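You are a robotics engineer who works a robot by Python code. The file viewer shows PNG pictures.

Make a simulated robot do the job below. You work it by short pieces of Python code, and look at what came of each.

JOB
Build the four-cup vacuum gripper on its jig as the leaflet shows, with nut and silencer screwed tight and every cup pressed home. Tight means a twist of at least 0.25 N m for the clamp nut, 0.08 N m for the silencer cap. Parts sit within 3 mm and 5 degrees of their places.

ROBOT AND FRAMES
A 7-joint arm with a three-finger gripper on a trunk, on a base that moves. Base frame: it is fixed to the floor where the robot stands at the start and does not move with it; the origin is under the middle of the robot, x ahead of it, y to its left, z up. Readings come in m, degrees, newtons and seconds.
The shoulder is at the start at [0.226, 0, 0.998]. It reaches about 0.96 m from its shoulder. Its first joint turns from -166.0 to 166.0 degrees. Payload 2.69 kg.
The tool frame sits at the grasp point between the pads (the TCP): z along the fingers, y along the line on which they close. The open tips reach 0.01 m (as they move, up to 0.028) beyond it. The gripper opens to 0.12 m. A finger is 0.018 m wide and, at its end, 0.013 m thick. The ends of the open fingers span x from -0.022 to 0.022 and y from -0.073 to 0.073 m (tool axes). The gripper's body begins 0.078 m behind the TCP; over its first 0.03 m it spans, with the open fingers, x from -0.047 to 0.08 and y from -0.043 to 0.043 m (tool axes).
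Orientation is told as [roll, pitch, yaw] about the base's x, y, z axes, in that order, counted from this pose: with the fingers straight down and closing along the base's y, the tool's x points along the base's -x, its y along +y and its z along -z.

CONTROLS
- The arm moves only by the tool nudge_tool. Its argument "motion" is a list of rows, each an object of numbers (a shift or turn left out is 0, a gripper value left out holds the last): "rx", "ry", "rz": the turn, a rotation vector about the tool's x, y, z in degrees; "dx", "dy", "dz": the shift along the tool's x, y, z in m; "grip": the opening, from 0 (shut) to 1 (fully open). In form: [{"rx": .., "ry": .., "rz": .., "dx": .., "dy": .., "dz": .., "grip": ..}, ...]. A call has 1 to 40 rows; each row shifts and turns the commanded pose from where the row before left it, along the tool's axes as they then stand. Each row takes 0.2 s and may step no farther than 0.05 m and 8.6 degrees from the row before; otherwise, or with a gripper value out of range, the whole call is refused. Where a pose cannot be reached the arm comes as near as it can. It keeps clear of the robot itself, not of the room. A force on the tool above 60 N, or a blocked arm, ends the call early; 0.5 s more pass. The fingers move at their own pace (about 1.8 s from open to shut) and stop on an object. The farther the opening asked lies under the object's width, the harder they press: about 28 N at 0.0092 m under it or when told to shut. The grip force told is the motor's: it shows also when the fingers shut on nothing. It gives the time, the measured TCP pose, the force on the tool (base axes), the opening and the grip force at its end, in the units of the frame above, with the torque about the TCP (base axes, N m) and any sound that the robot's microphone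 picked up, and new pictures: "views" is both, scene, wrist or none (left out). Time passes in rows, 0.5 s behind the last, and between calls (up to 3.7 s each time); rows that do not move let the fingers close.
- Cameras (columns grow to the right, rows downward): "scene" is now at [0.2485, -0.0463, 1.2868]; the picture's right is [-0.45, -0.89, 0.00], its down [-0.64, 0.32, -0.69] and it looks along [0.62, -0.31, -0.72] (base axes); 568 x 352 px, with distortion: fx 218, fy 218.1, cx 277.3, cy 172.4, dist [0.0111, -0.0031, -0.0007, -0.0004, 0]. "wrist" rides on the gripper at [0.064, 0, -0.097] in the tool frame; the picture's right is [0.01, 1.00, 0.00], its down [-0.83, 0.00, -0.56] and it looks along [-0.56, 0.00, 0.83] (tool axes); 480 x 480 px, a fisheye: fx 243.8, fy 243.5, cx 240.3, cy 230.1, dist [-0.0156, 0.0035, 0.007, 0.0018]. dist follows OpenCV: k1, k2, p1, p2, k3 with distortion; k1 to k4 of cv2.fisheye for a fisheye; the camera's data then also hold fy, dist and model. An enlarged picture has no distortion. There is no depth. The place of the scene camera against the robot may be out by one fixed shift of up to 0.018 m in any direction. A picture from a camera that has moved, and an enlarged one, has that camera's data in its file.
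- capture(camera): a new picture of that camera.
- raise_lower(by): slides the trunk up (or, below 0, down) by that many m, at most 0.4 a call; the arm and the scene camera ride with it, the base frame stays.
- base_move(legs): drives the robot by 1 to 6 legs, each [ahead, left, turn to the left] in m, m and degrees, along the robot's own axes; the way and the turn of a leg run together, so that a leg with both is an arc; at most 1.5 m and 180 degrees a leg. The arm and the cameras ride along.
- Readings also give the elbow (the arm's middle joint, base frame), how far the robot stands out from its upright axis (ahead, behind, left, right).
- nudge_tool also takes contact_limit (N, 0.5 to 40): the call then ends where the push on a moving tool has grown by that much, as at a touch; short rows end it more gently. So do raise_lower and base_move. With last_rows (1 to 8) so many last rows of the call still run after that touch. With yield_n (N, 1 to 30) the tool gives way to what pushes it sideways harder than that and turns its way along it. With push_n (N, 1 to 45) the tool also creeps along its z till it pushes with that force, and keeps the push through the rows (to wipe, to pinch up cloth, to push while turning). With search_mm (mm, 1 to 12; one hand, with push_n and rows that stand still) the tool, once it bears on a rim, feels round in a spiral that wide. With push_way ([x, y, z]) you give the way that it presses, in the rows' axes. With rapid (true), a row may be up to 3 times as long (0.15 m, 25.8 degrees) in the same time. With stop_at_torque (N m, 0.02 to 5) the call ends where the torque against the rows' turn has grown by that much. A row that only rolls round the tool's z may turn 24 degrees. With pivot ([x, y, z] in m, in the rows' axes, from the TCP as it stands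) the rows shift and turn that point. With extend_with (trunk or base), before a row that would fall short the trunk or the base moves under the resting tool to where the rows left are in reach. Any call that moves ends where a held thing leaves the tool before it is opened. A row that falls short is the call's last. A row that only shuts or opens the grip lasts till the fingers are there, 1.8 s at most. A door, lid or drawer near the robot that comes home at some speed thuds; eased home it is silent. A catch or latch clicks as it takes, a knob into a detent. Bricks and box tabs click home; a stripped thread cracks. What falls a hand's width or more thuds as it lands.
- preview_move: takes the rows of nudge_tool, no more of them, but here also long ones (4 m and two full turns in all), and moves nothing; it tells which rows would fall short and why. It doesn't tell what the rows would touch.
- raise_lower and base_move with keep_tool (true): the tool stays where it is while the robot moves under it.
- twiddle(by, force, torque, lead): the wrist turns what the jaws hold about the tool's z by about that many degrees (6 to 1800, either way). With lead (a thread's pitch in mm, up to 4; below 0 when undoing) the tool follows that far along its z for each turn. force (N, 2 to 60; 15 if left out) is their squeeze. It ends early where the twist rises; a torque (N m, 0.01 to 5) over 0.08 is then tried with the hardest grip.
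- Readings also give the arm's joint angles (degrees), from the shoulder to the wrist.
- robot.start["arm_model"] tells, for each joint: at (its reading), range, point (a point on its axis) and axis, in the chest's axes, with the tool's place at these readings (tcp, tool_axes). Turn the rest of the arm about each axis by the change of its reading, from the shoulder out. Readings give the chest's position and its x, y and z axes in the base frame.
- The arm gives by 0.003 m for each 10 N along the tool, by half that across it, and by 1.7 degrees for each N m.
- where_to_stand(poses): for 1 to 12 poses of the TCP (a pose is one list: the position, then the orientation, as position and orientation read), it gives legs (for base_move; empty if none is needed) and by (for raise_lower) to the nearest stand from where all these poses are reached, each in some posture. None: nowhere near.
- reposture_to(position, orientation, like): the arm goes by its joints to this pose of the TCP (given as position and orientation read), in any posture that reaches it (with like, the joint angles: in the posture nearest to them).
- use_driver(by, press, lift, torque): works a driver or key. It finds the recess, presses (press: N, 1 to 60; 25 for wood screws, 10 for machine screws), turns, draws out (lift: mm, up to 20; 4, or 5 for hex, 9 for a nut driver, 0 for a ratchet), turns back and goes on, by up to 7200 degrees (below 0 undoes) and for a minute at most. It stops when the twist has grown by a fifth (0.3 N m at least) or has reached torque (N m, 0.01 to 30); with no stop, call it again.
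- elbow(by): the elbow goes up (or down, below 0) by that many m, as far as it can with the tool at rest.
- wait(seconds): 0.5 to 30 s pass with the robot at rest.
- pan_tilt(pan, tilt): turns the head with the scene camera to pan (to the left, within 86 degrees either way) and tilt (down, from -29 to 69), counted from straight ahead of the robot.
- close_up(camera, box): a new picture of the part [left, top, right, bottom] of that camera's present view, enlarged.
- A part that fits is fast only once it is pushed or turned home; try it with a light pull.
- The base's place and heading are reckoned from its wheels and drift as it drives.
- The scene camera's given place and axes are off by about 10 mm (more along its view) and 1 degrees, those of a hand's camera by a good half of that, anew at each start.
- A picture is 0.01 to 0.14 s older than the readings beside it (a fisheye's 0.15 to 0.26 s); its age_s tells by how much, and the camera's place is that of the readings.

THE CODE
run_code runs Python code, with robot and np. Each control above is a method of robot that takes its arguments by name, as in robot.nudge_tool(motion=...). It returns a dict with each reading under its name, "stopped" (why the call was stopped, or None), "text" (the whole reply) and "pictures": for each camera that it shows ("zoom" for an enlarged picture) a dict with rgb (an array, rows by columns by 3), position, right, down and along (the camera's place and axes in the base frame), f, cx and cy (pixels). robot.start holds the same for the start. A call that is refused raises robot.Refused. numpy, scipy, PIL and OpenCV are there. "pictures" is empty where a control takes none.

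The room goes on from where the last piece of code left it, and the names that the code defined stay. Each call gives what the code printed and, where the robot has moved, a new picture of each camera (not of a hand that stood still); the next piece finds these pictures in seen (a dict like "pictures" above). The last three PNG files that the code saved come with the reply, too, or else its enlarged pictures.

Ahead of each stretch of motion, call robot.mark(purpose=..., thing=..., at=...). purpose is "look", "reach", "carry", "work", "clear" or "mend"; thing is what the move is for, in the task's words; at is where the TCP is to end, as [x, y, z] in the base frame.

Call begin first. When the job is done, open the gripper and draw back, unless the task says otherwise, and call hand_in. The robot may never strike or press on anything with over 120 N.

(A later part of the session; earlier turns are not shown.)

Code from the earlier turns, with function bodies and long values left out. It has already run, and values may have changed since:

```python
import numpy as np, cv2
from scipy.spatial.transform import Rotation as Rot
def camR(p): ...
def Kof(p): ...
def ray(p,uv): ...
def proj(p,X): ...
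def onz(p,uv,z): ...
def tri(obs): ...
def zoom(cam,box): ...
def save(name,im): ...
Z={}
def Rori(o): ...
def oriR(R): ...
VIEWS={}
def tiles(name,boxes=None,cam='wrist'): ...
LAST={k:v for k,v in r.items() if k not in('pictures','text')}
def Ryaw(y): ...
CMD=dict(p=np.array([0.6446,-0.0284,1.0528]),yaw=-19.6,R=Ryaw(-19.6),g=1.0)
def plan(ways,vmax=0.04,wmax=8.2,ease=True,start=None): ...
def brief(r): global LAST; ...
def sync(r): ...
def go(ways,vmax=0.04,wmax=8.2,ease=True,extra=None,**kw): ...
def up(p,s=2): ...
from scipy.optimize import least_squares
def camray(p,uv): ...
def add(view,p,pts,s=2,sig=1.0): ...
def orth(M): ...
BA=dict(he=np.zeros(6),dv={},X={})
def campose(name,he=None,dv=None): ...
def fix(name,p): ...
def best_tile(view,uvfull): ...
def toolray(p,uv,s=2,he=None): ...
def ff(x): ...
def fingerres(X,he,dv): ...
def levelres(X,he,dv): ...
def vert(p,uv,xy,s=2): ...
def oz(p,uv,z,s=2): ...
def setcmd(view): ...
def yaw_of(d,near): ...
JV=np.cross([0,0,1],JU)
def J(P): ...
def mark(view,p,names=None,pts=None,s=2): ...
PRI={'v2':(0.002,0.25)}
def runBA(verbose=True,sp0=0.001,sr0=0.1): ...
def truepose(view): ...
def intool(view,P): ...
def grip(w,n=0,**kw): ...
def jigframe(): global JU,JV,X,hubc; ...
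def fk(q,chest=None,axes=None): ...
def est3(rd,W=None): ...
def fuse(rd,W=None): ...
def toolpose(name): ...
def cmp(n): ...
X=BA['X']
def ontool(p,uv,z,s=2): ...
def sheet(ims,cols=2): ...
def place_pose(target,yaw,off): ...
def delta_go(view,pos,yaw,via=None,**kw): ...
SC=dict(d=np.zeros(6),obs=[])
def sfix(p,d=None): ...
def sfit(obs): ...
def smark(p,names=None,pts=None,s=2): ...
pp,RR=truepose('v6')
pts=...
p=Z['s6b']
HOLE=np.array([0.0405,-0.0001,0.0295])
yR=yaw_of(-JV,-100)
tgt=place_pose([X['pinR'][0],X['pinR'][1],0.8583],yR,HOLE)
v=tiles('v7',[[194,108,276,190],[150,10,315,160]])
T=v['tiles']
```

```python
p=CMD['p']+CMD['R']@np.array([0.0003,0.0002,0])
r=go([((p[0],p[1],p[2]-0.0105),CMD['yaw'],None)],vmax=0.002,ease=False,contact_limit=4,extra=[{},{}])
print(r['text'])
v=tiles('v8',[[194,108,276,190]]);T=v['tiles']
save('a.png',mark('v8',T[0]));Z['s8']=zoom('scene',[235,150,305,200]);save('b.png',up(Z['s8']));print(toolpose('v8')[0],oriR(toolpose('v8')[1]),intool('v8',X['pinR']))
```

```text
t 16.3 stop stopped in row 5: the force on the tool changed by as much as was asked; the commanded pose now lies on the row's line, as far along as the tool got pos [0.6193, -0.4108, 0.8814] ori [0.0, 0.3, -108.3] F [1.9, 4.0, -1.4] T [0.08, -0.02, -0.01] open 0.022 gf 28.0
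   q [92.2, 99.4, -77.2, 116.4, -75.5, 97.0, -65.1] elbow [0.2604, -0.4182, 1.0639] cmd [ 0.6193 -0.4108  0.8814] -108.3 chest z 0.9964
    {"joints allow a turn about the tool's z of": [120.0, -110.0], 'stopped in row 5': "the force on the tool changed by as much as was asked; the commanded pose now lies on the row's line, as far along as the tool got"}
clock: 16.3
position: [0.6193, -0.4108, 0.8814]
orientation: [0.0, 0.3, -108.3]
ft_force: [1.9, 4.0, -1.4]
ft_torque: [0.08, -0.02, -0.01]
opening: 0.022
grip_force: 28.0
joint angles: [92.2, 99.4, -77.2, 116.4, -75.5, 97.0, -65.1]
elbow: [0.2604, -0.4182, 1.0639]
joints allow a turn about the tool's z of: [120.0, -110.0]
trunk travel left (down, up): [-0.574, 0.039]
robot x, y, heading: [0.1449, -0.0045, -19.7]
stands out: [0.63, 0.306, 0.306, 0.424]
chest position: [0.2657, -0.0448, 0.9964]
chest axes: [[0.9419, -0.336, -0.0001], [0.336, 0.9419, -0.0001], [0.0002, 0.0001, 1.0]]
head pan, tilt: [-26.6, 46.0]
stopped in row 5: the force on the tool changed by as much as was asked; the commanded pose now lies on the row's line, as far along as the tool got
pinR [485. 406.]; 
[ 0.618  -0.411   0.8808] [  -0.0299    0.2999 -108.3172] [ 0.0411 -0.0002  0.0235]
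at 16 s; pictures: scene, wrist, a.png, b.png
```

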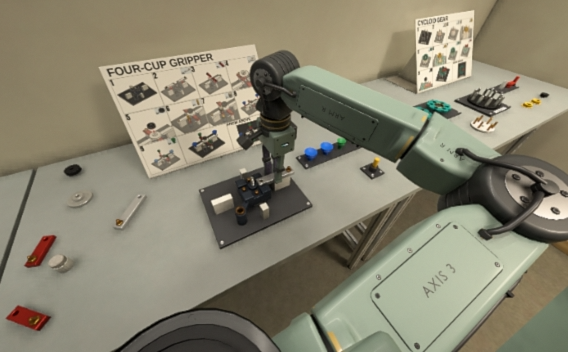

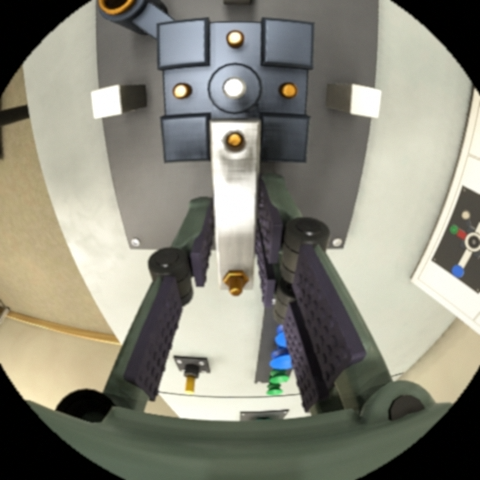

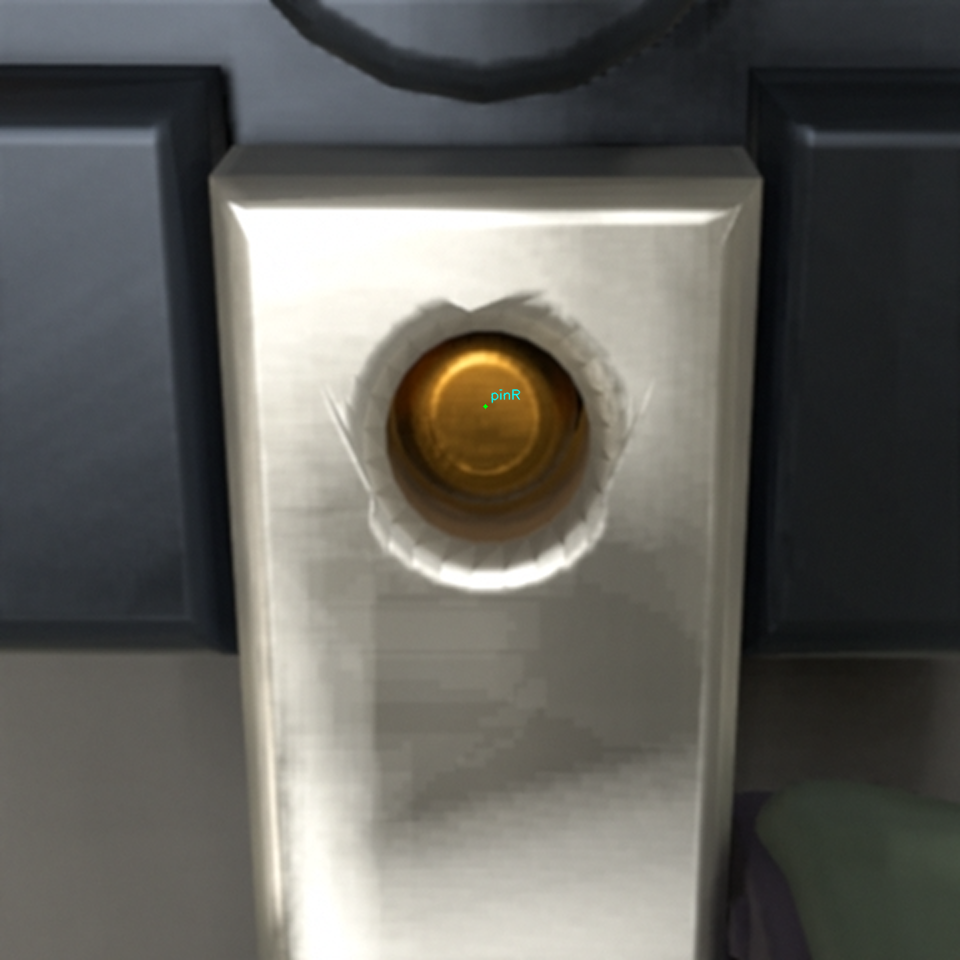

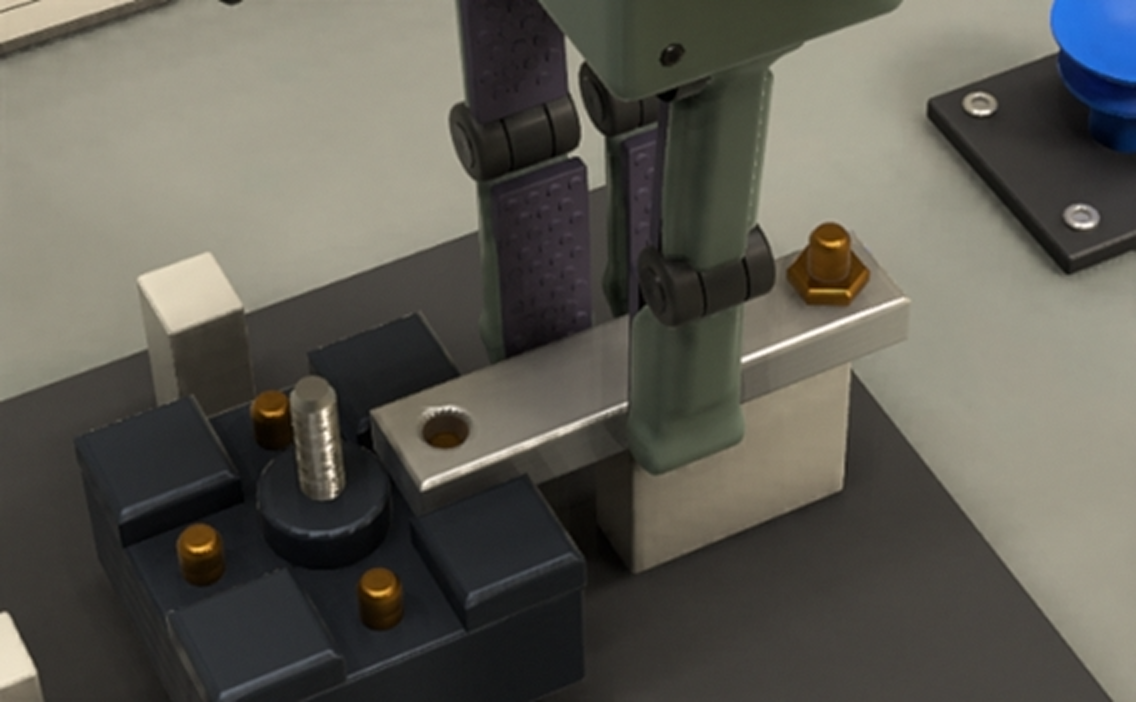

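```python
pe,Re=truepose('v8');CMD.update(p=np.array([0.6171,-0.4119,pe[2]]),yaw=-108.39,R=Ryaw(-108.39))
p=CMD['p']+CMD['R']@np.array([0.0007,0,0])
r=go([((p[0],p[1],p[2]-0.0032),CMD['yaw'],None)],vmax=0.0012,ease=False,contact_limit=6,extra=[{},{}])
print(fuse(LAST)[0])
Z['s8']=zoom('scene',[235,150,305,200]);save('b.png',up(Z['s8']))
```

```text
t 17.6 stop stopped in row 4: the force on the tool changed by as much as was asked; the commanded pose now lies on the row's line, as far along as the tool got pos [0.6173, -0.4111, 0.8802] ori [0.0, 0.2, -108.3] F [1.3, 0.7, 0.5] T [-0.01, 0.0, 0.0] open 0.022 gf 27.9
   q [92.2, 99.4, -77.2, 116.5, -75.6, 97.0, -65.1] elbow [0.2596, -0.4191, 1.0643] cmd [ 0.6173 -0.4111  0.8802] -108.3 chest z 0.9963
    {"joints allow a turn about the tool's z of": [120.0, -110.0], 'stopped in row 4': "the force on the tool changed by as much as was asked; the commanded pose now lies on the row's line, as far along as the tool got"}
[ 0.6175 -0.4108  0.8802]
at 18 s; pictures: scene, wrist, b.png
```

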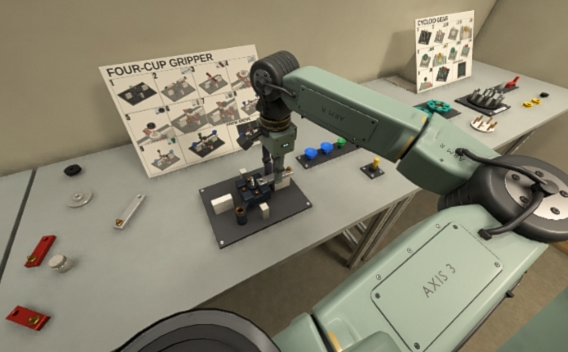

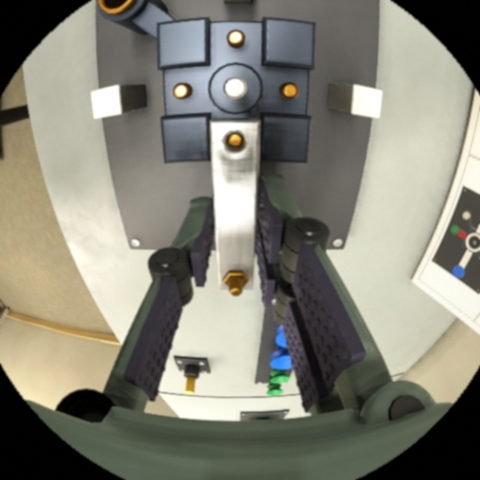

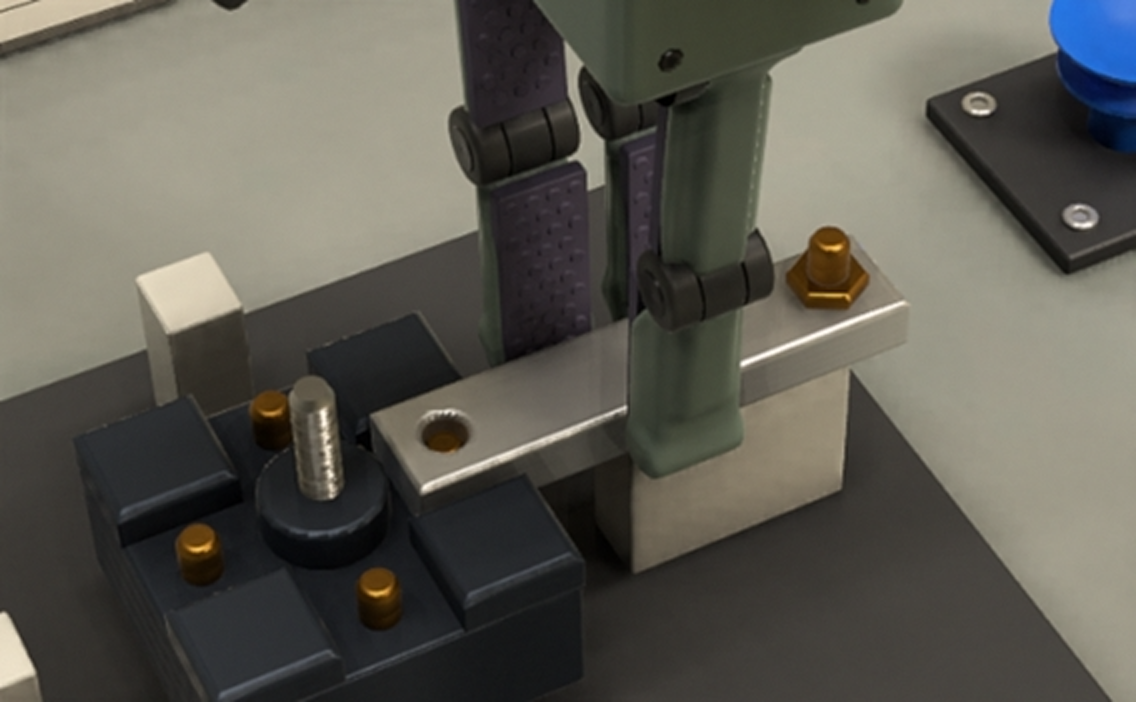

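```python
S=sfix(seen['scene']);Wf=fix('v1',VIEWS['v1']['full'])
ZT=0.802
print('BL',onz(S,(149.5,177.5),ZT),onz(Wf,(208,291),ZT),'BR',onz(sfix(Z['lf3']),(567,178),ZT))
q=sfix(Z['lf1']);o,d=ray(q,(66.5,101.5))
BL=onz(S,(149.5,177.5),ZT);t=((BL-o)@JV)/(d@JV);TL=o+d*t;print('TL',TL,J(TL),'BL',J(BL))
print(J(X['l2hole']),J(X['l2tip']))
c2=(X['l2hole']+X['l2tip'])/2;y2=yaw_of(X['l2tip']-X['l2hole'],-230);print(c2,y2)
print('camera end',J(c2+Ryaw(y2)@[0.10,0,0]))
p0=CMD['p']
ways=[((p0[0],p0[1],0.925),CMD['yaw'],0.04/0.12),((0.74,-0.22,0.94),-180,None),((c2[0],c2[1],0.90),y2,None),((c2[0],c2[1],0.853),y2,None)]
rows,end=plan(ways,vmax=0.04); print(len(rows)); print(robot.preview_move(motion=rows)['text'])
```

```text
BL [ 0.9166 -0.1885  0.802 ] [ 0.9115 -0.1876  0.802 ] BR [ 0.7984 -0.5294  0.802 ]
TL [ 1.0489 -0.2323  1.0662] [0.3532 0.2398 1.0662] BL [0.2138 0.2398 0.802 ]
[0.1403 0.2678 0.8117] [0.0753 0.3151 0.8249]
[ 0.8322 -0.1062  0.8183] -234.3667080195993
camera end [0.1886 0.2326 0.8183]
20
every row is in reach
at 18 s; pictures: scene, wrist
```

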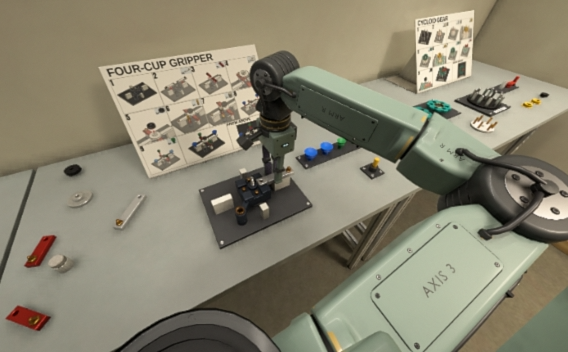

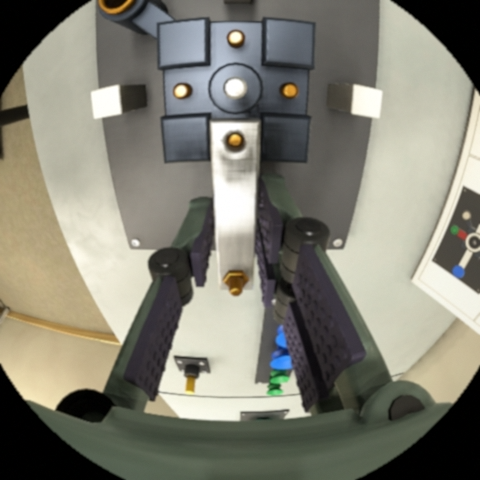

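```python
CMD.update(p=np.array([0.6173,-0.4112,0.880]),yaw=-108.39,R=Rori([0.05,0.1,-108.39]))
robot.mark(purpose='clear',thing='first long arm',at=[0.617,-0.411,0.925])
r=grip(0.038)
p0=CMD['p']
ways=[((p0[0],p0[1],0.925),CMD['yaw'],None),((0.74,-0.22,0.94),-180,None),((c2[0],c2[1],0.885),y2,None),((c2[0],c2[1],0.850),y2,None)]
robot.mark(purpose='reach',thing='second long arm',at=[float(c2[0]),float(c2[1]),0.831])
r=go(ways,vmax=0.04,extra=[{}])
v=tiles('v9',[[192,105,272,185],[195,205,275,285]]);T=v['tiles']
save('a.png',mark('v9',T[0]));save('b.png',mark('v9',T[1]));Z['s9']=zoom('scene',[235,150,305,200]);save('c.png',smark(Z['s9']))
```

```text
t 18.4 stop None pos [0.6173, -0.4111, 0.8802] ori [0.0, 0.2, -108.3] F [-0.1, 0.2, 0.0] T [-0.02, 0.02, -0.01] open 0.0381 gf 0.0
   q [92.2, 99.4, -77.2, 116.5, -75.6, 97.0, -65.0] elbow [0.2596, -0.4191, 1.0643] cmd [ 0.6173 -0.4112  0.88  ] -108.39 chest z 0.9964
    {'mean force': [0.36, 0.27, 0.18], "joints allow a turn about the tool's z of": [120.0, -110.0]}
t 22.8 stop None pos [0.8321, -0.1058, 0.8509] ori [0.1, -0.1, 125.8] F [-0.6, -0.1, -0.3] T [0.01, 0.02, -0.01] open 0.0381 gf 0.1
   q [39.1, 106.7, -88.5, 107.7, -73.5, 86.3, 102.8] elbow [0.5669, -0.3542, 1.0968] cmd [ 0.8322 -0.1062  0.85  ] -234.37 chest z 0.997
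    {"joints allow a turn about the tool's z of": [70.0, -270.0]}
l2hole [528. 355.]; l2c [306. 160.]; l2d [761. 162.]; 
l2tip [492. 730.]; l2a [669. 715.]; l2b [321. 713.]; 
pinF [377. 577.]; pinR [444. 439.]; pinL [198. 533.]; pinB [270. 399.]; stud [311. 384.]; sL1 [ 35. 663.]; sL4 [  4. 604.]; sB1 [243. 301.]; sR2 [627. 435.]; sR3 [595. 379.]; scBR [668. 181.]; sB2 [168. 327.]; sB3 [136. 272.]; sB4 [210. 246.];
at 23 s; pictures: scene, wrist, a.png, b.png, c.png
```

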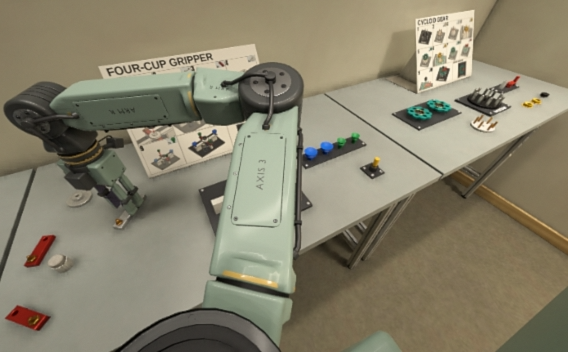

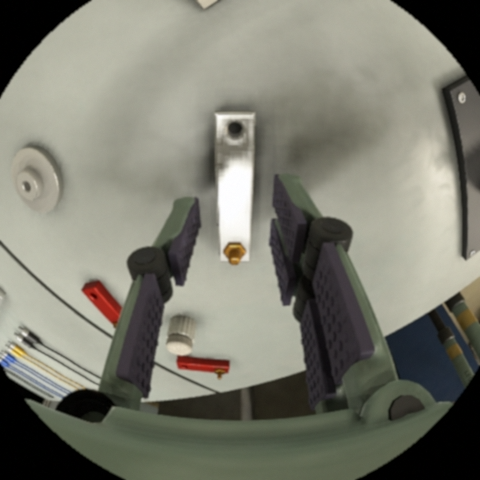

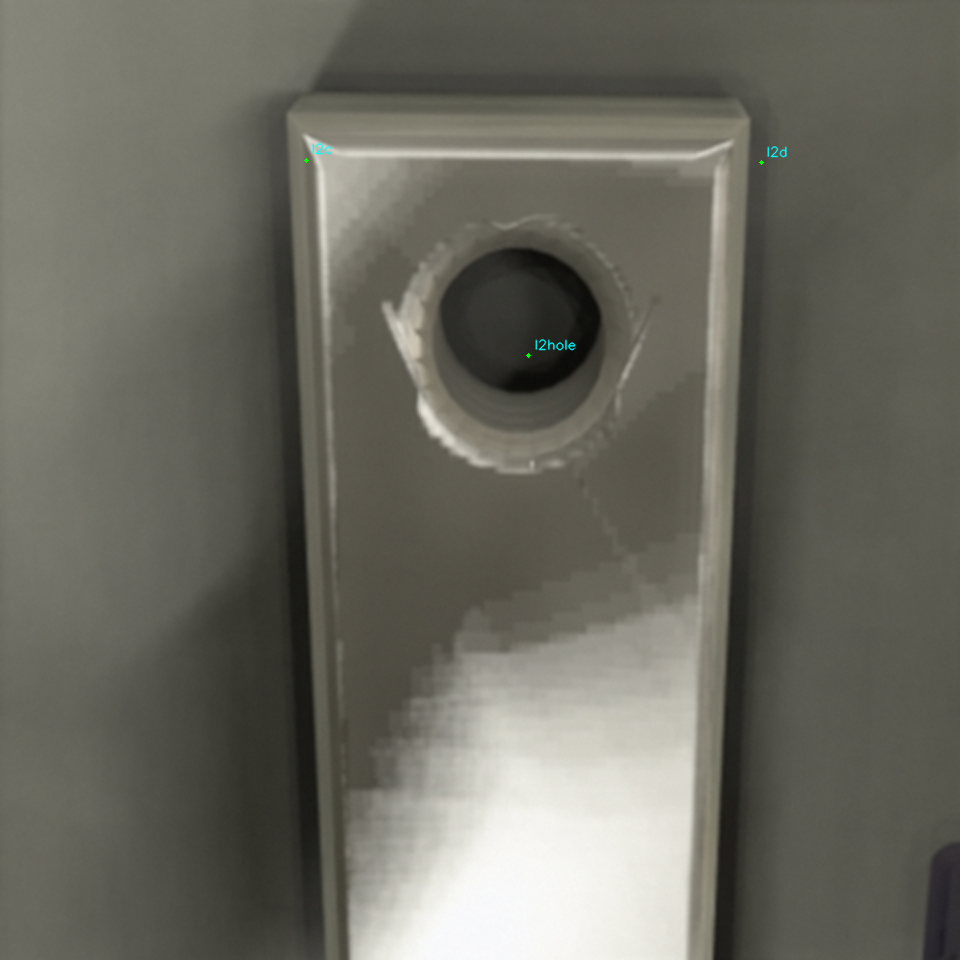

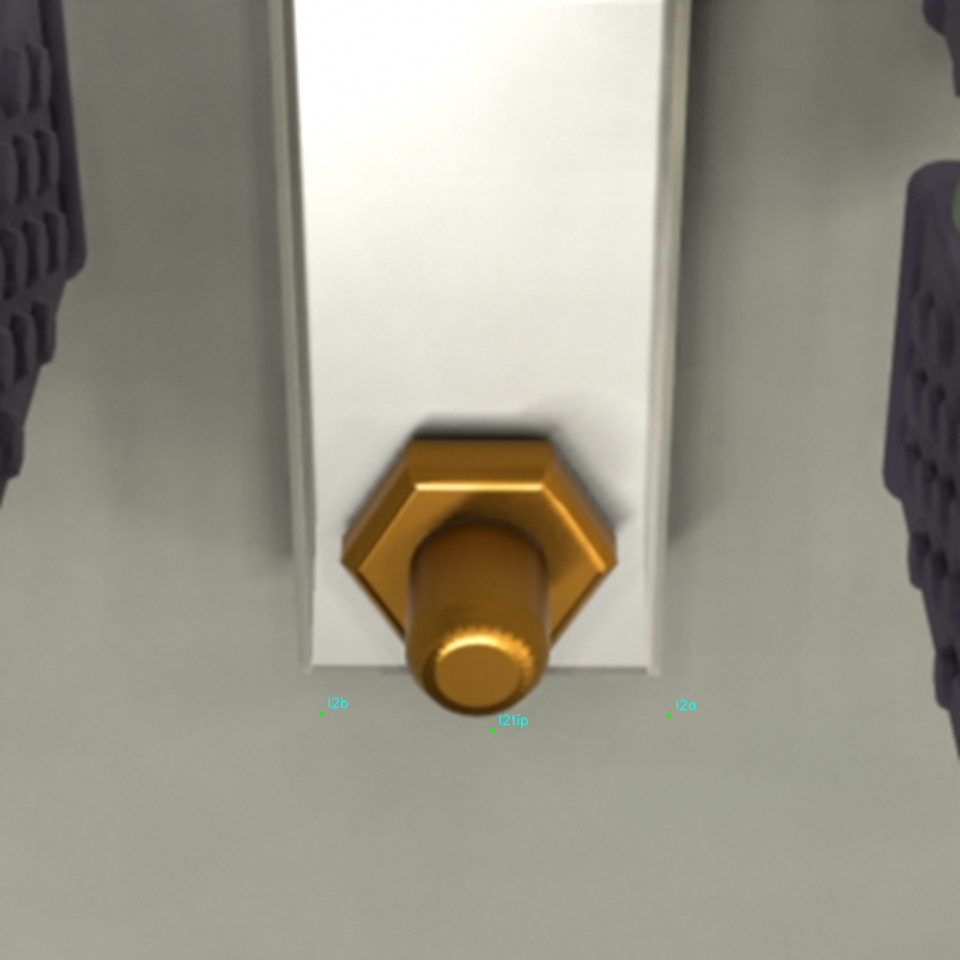

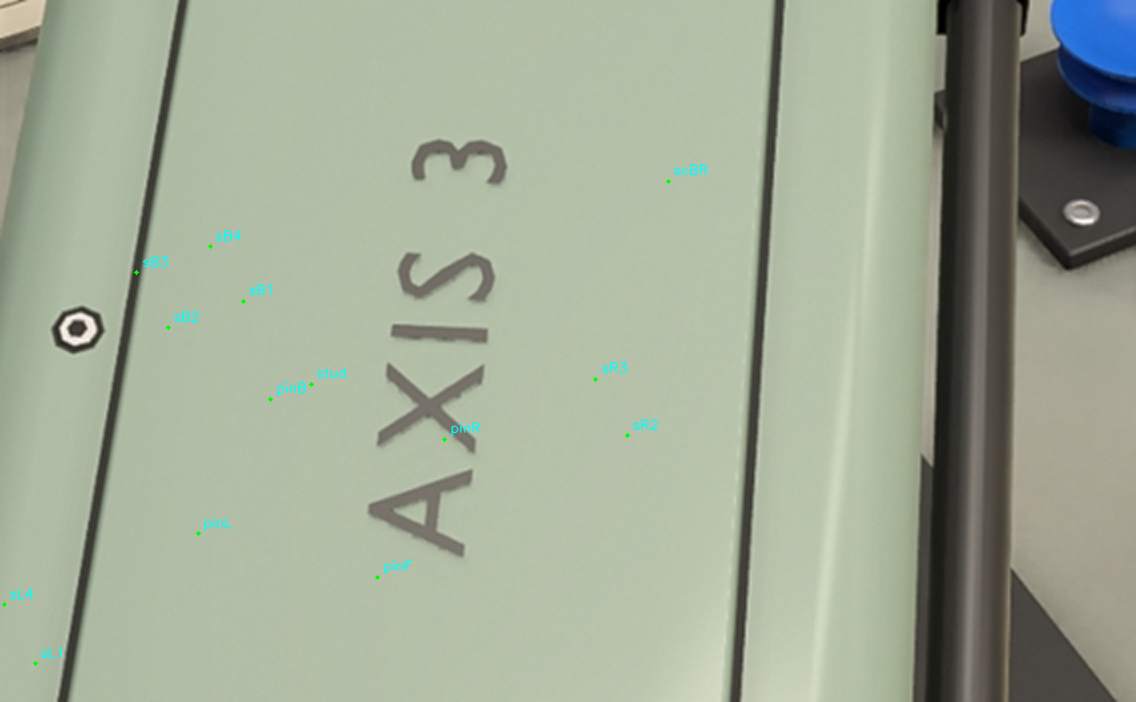

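```python
add('v9',T[0],dict(l2hole=(520,337),l2c=(294,132),l2d=(744,134)),sig=3)
add('v9',T[0],dict(l2hole=(520,338)),sig=1.5)
add('v9',T[1],dict(l2tip=(477,672),l2a=(655,670),l2b=(308,668)),sig=1.5)
for b in [[5,138,70,218],[75,275,130,330],[158,308,238,388],[440,75,480,115],[452,235,480,270]]: T.append(zoom('wrist',b))
save('a.png',mark('v9',T[2]));save('b.png',mark('v9',T[4]));save('c.png',sheet([mark('v9',T[i],s=1) for i in (3,5,6)]))
```

```text
r2tip [724. 804.]; r2hole [378. 681.]; r2a [806. 733.]; r2b [817. 661.]; r2c [305. 637.]; r2d [313. 713.]; 

scBL [292. 405.]; 
scFL [362. 258.];
at 23 s; pictures: a.png, b.png, c.png
```

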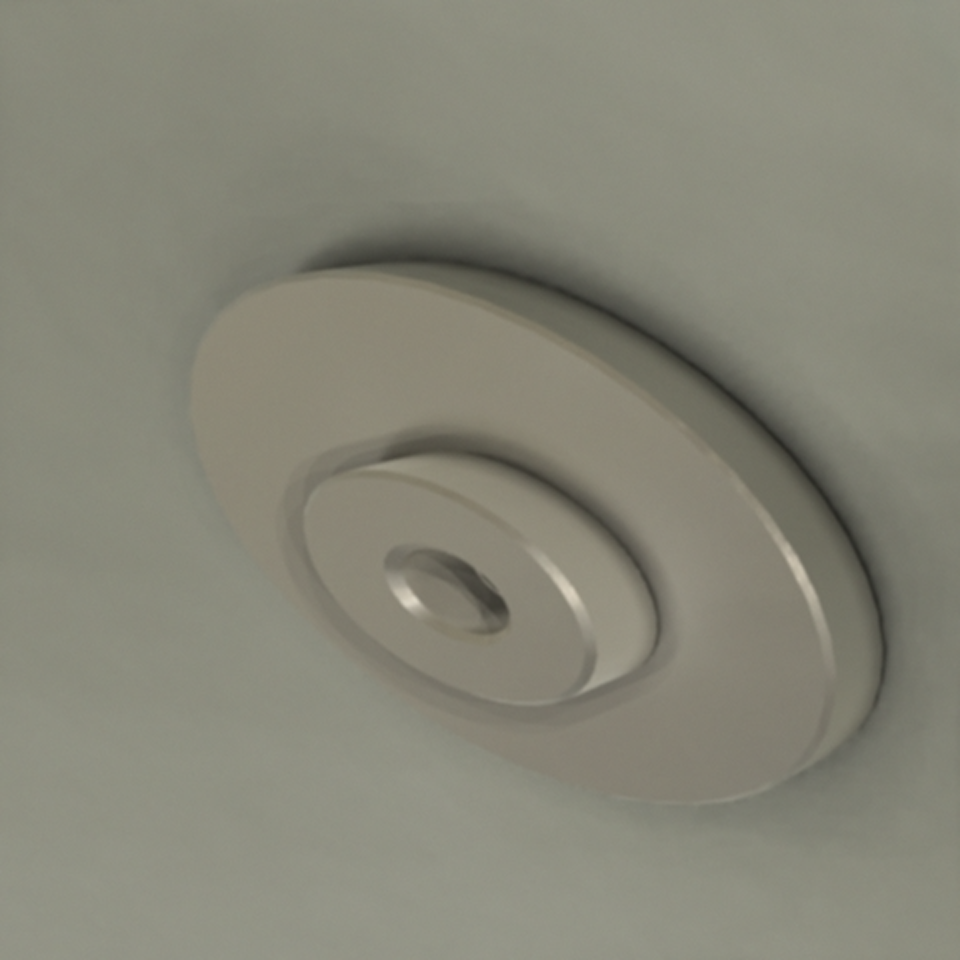

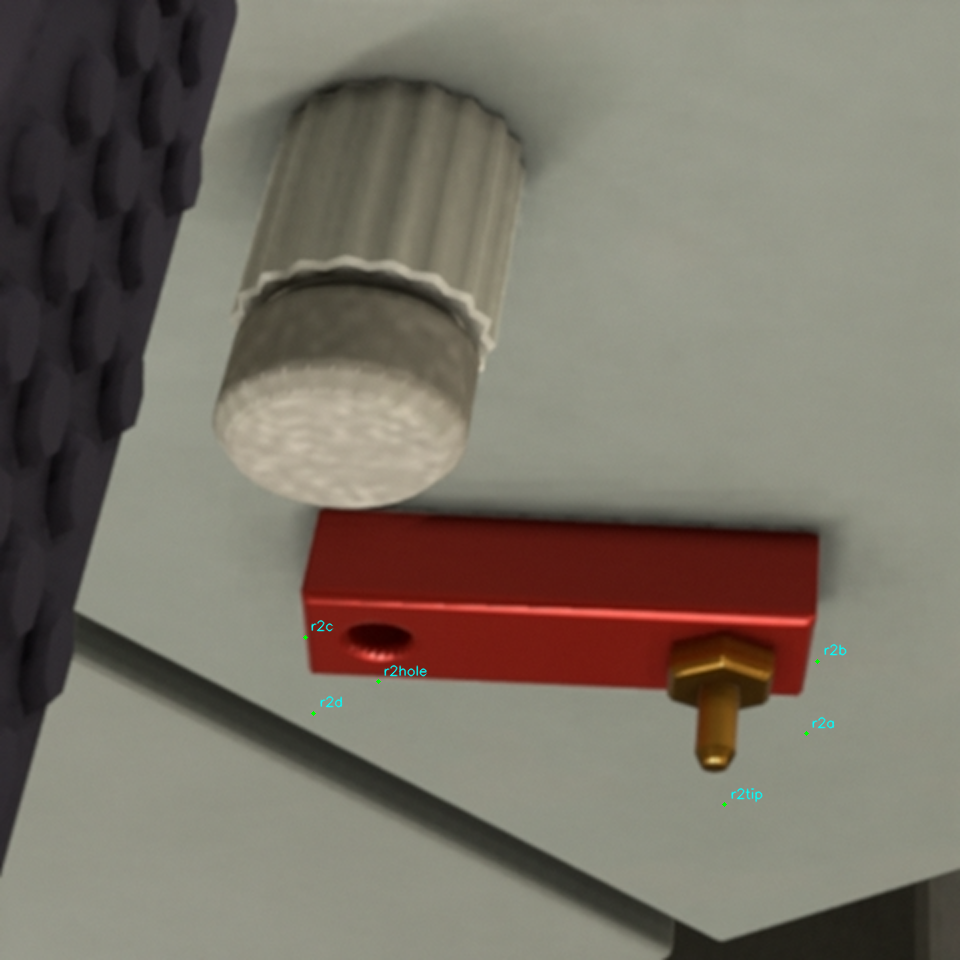

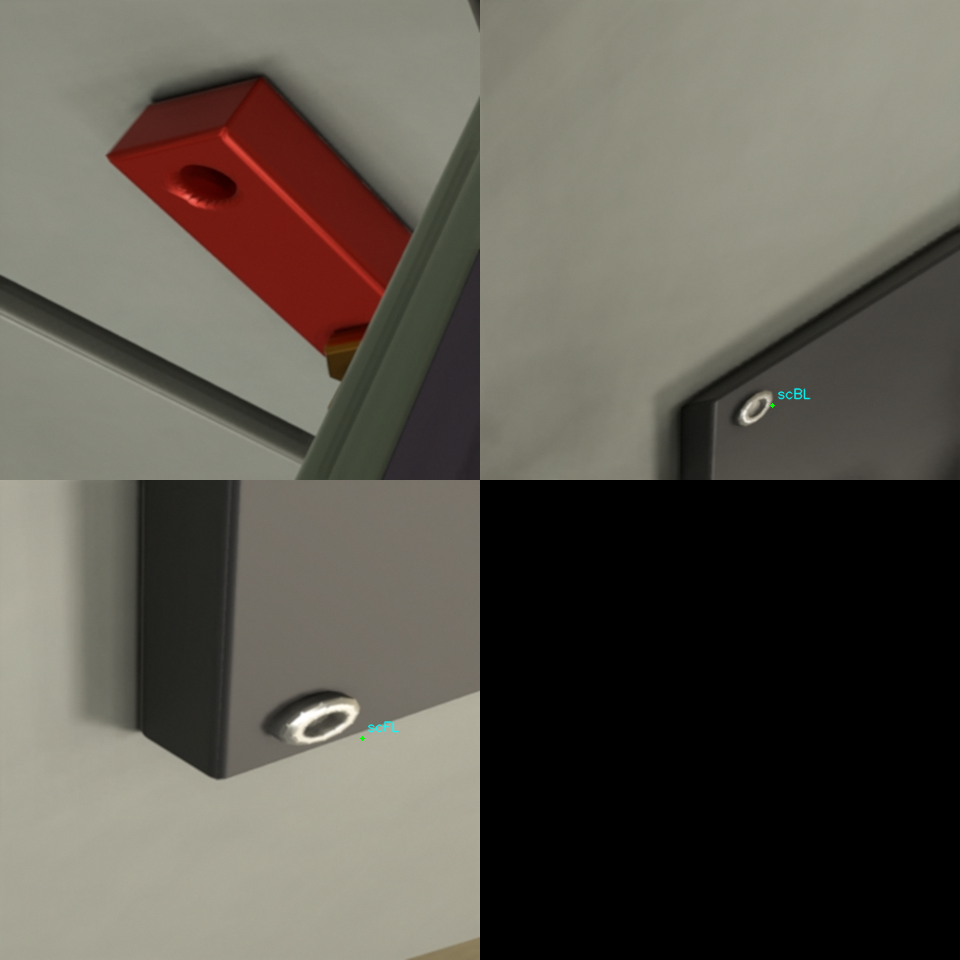

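```python
add('v9',T[2],dict(wash=(447,591)),sig=1.5)
add('v9',T[4],dict(r2tip=(715,763),r2hole=(378,642),r2a=(800,693),r2b=(811,621),r2c=(304,598),r2d=(311,672),siltop=(341,441)),sig=1.5)
add('v9',T[3],dict(r1hole=(203,186),r1c=(225,134),r1d=(108,155)),s=1)
add('v9',T[5],dict(scBL=(275,407)),s=1)
add('v9',T[6],dict(scFL=(321,241)),s=1,sig=2)
tt=[best_tile('v1',u) for u in [(290,292),(293,327),(313,215),(332,240)]]
save('a.png',sheet([mark('v1',t,s=1) for t in tt]))
```

```text
l1tip [126. 211.]; r2tip [445.  58.]; r2b [367.  48.];
at 23 s; pictures: a.png
```

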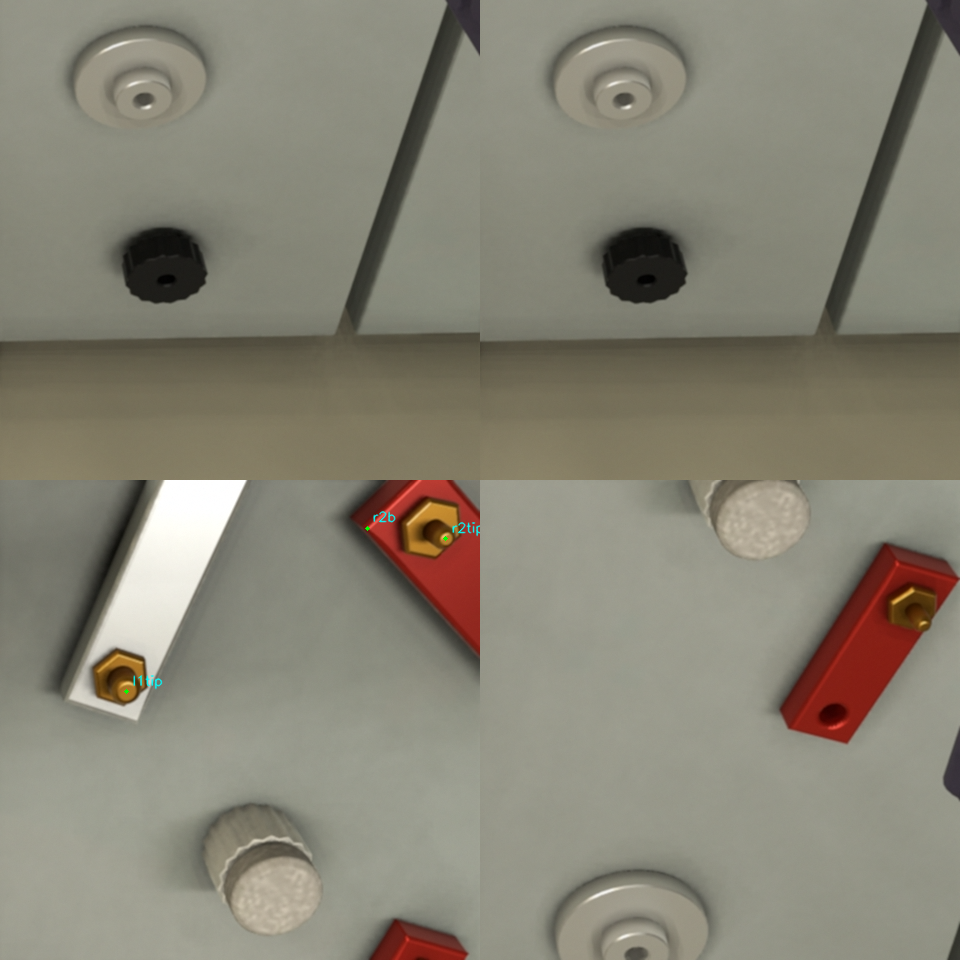

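```python
add('v1',tt[0],dict(wash=(143.5,100),nut=(166,280)),s=1)
add('v1',tt[2],dict(siltop=(275,415)),s=1)
add('v1',tt[3],dict(r1hole=(353,236),r1tip=(444,145),r1a=(416,80),r1b=(478,99),r1c=(309,248),r1d=(368,263)),s=1)
runBA(['l2hole','l2tip','r1hole','r1tip','r2hole','r2tip','wash','siltop','pinL','pinR','stud','sF1'],sp0=0.0006,sr0=0.07);jigframe();cmp('v9')
print(intool('v9',X['l2hole']),intool('v9',X['l2tip']))
```

```text
rms 0.43 he mm [-1.34  1.31  9.91] +- [0.28 0.24 0.5 ] deg [-0.44   0.653  0.006] +- [0.052 0.057 0.082]
  v1 [-0.27  0.43  0.04] [ 0.038  0.005 -0.018]
  v2 [ 0.08  0.49 -0.03] [-0.025  0.048  0.006]
  v3b [ 0.41 -0.42 -0.53] [-0.006  0.02  -0.012]
  v4 [-0.07  0.21 -0.51] [ 0.01   0.028 -0.015]
  v5 [ 0.24 -0.18 -0.16] [-0.003  0.002 -0.02 ]
  v6 [-0.01  0.12 -0.06] [-0.01  -0.028  0.006]
  v9 [-0.29 -0.19  3.45] [0.055 0.006 0.063]
  outliers []
   l2hole [ 0.8558 -0.1388  0.8113] [0.4 0.4 0.7]
   l2tip [ 0.8093 -0.0736  0.8243] [0.4 0.4 0.7]
   r1hole [0.8851 0.0562 0.8113] [0.5 0.6 0.7]
   r1tip [0.8477 0.0841 0.8244] [0.8 0.5 0.8]
   r2hole [0.7494 0.1242 0.8113] [0.5 0.5 0.7]
   r2tip [0.7089 0.1013 0.8236] [0.5 0.4 0.8]
   wash [ 0.9707 -0.0283  0.8149] [0.8 0.6 0.9]
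   siltop [0.7906 0.0438 0.8317] [0.5 0.5 0.7]
   pinL [ 0.6459 -0.3263  0.8573] [0.4 0.4 0.7]
   pinR [ 0.6309 -0.372   0.8573] [0.4 0.5 0.7]
   stud [ 0.6384 -0.3491  0.8839] [0.4 0.4 0.7]
   sF1 [ 0.5646 -0.3331  0.8486] [0.4 0.4 0.7]
v9 [ 0.8308 -0.105   0.8557] [ -0.04  -0.14 125.88] (array([ 1.3, -0.8, -4.8]), array([-0.11,  0.09, -0.08])) (array([ 0.5,  0.2, -2.6]), array([-0.  ,  0.  , -0.02])) (array([-1.1,  1.2, -3.8]), array([-0.1 , -0.12, -0.13]))
[ 0.0421 -0.0004  0.0443] [-0.038  -0.0009  0.0315]
at 23 s; pictures: none, as the robot has not moved
```

```python
PRI['v9']=(0.003,0.15)
p=CMD['p']+CMD['R']@np.array([0.0012,-0.0006,0])
r=go([((p[0],p[1],0.8303),CMD['yaw'],None)],vmax=0.005,contact_limit=4,extra=[{},{}])
v=tiles('v10',[[194,108,276,190],[195,230,277,312]]);T=v['tiles']
print(est3(LAST,v['full']))
save('a.png',mark('v10',T[0]));save('b.png',mark('v10',T[1]))
```

```text
t 24.6 stop None pos [0.833, -0.106, 0.8322] ori [-0.1, -0.1, 126.0] F [0.2, 0.7, 0.4] T [-0.02, 0.01, -0.01] open 0.0381 gf 0.0
   q [38.8, 105.4, -90.6, 108.1, -75.4, 84.7, 103.0] elbow [0.5697, -0.3565, 1.092] cmd [ 0.8334 -0.1068  0.8303] -234.37 chest z 0.997
    {'mean force': [-0.13, -0.23, 0.12], "joints allow a turn about the tool's z of": [70.0, -270.0]}
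[(array([ 0.833 , -0.106 ,  0.8322]), array([[ 0.5878, -0.809 ,  0.0004],
       [-0.809 , -0.5878,  0.0024],
       [-0.0017, -0.0017, -1.    ]])), (array([ 0.8329, -0.1057,  0.8326]), array([[ 0.5864, -0.81  , -0.0012],
       [-0.81  , -0.5864,  0.0014],
       [-0.0019,  0.0001, -1.    ]])), (array([ 0.8309, -0.104 ,  0.8306]), array([[ 0.5864, -0.81  ,  0.0004],
       [-0.81  , -0.5864,  0.0016],
       [-0.0011, -0.0013, -1.    ]]))]
l2hole [502. 426.]; l2c [242. 191.]; l2d [768. 195.]; 
l2tip [482. 685.]; l2a [669. 645.]; l2b [304. 642.];
at 25 s; pictures: scene, wrist, a.png, b.png
```

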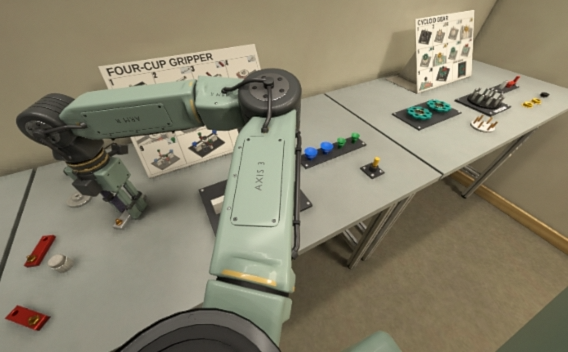

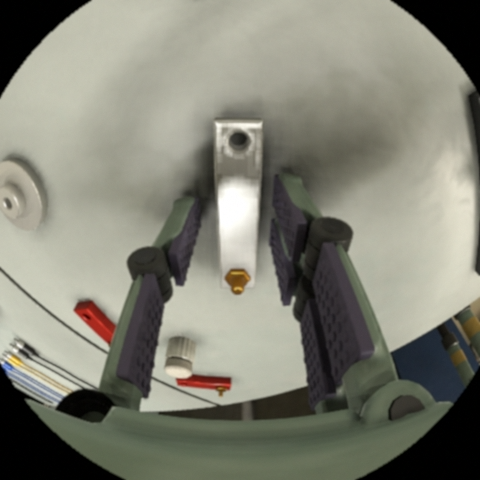

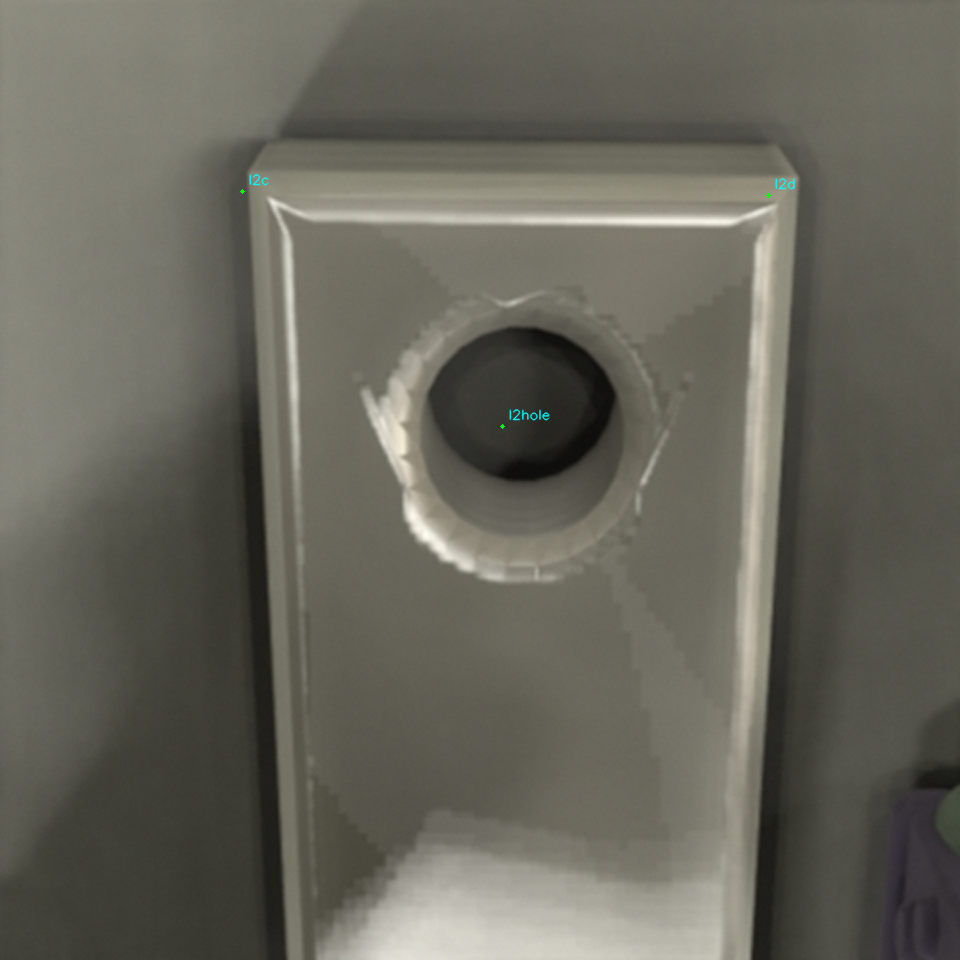

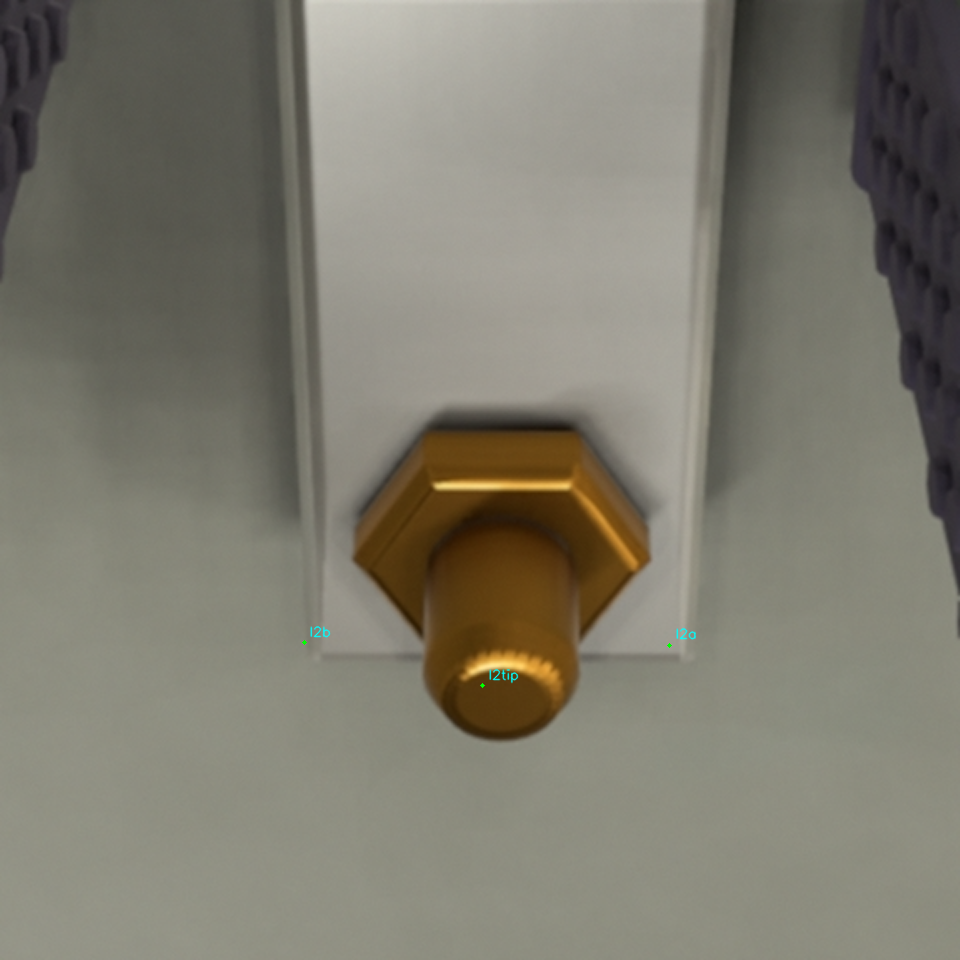

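```python
add('v10',T[0],dict(l2hole=(521,433)),sig=1.5);add('v10',T[1],dict(l2tip=(502,702),l2a=(686,657),l2b=(317,657)),sig=1.5)
r=grip(0.008)
def plan2(ways,vmax=0.04,wmax=8.2,tail=(0.004,0.002),**kw):
    """fast path to just above the end, then a short slow vertical tail"""
    e=np.array(ways[-1][0],float);h=sum(tail)
    w=list(ways[:-1])+[(e+[0,0,h],)+tuple(ways[-1][1:])]
    rows,end=plan(w,vmax,wmax)
    rows+=[dict(dz=float(t)) for t in tail];end['p']=e
    return rows,end
def go2(ways,vmax=0.04,wmax=8.2,tail=(0.004,0.002),still=1,**kw):
    rows,end=plan2(ways,vmax,wmax,tail)
    rows+=[{}]*still
    pv=robot.preview_move(motion=rows)['text']
    if 'every row is in reach' not in pv: print('NOT MOVED',pv);return None
    r=robot.nudge_tool(motion=rows,**kw);CMD.update(end)
    if r['stopped']: sync(r)
    brief(r);return r
yL=yaw_of(JV,-288)
tL=place_pose([X['pinL'][0],X['pinL'][1],0.8635],yL,[0.0405,0,0.0302])
p0=CMD['p']
robot.mark(purpose='carry',thing='second long arm to the left slot of the hub',at=[float(tL[0]),float(tL[1]),0.880])
if LAST['opening']>0.018:
    r=go2([((p0[0],p0[1],0.87),CMD['yaw'],None),((0.76,-0.18,0.925),CMD['yaw']-25,None),((tL[0],tL[1],0.925),yL,None),(tL,yL,None)])
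    v=tiles('v11',[[194,108,276,190],[150,10,315,160],[195,230,277,312],[85,65,195,125],[275,65,385,125]]);T=v['tiles']
    save('a.png',mark('v11',T[0]));save('b.png',mark('v11',T[1]));save('c.png',mark('v11',T[2]))
```

```text
t 25.6 stop None pos [0.8333, -0.1075, 0.8303] ori [-0.1, -0.1, 126.0] F [0.3, -0.9, -0.2] T [-0.05, 0.01, -0.02] open 0.022 gf 27.7
   q [38.8, 105.3, -90.6, 108.0, -75.5, 84.6, 102.9] elbow [0.5697, -0.3565, 1.092] cmd [ 0.8334 -0.1068  0.8303] -234.37 chest z 0.997
    {'mean force': [0.02, 0.04, -0.15], "joints allow a turn about the tool's z of": [70.0, -270.0]}
t 28.5 stop None pos [0.6584, -0.2884, 0.8959] ori [-0.1, -0.2, 71.9] F [0.2, 0.7, -1.5] T [-0.02, 0.0, 0.01] open 0.022 gf 27.2
   q [82.6, 107.0, -75.6, 126.1, -67.7, 90.9, 134.4] elbow [0.3215, -0.4182, 1.111] cmd [ 0.6586 -0.2878  0.8937] -288.33 chest z 0.9959
    {"joints allow a turn about the tool's z of": [40.0, -310.0]}
pinL [479. 341.]; sL1 [609. 934.]; sL4 [351. 939.]; 
pinF [708. 636.]; pinR [502. 351.]; pinL [506. 852.]; pinB [300. 632.]; stud [500. 632.]; sF3 [951. 707.]; sB1 [ 18. 552.]; sB2 [ 56. 702.]; 
sL2 [594. 233.]; sL3 [354. 232.];
at 29 s; pictures: scene, wrist, a.png, b.png, c.png
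```

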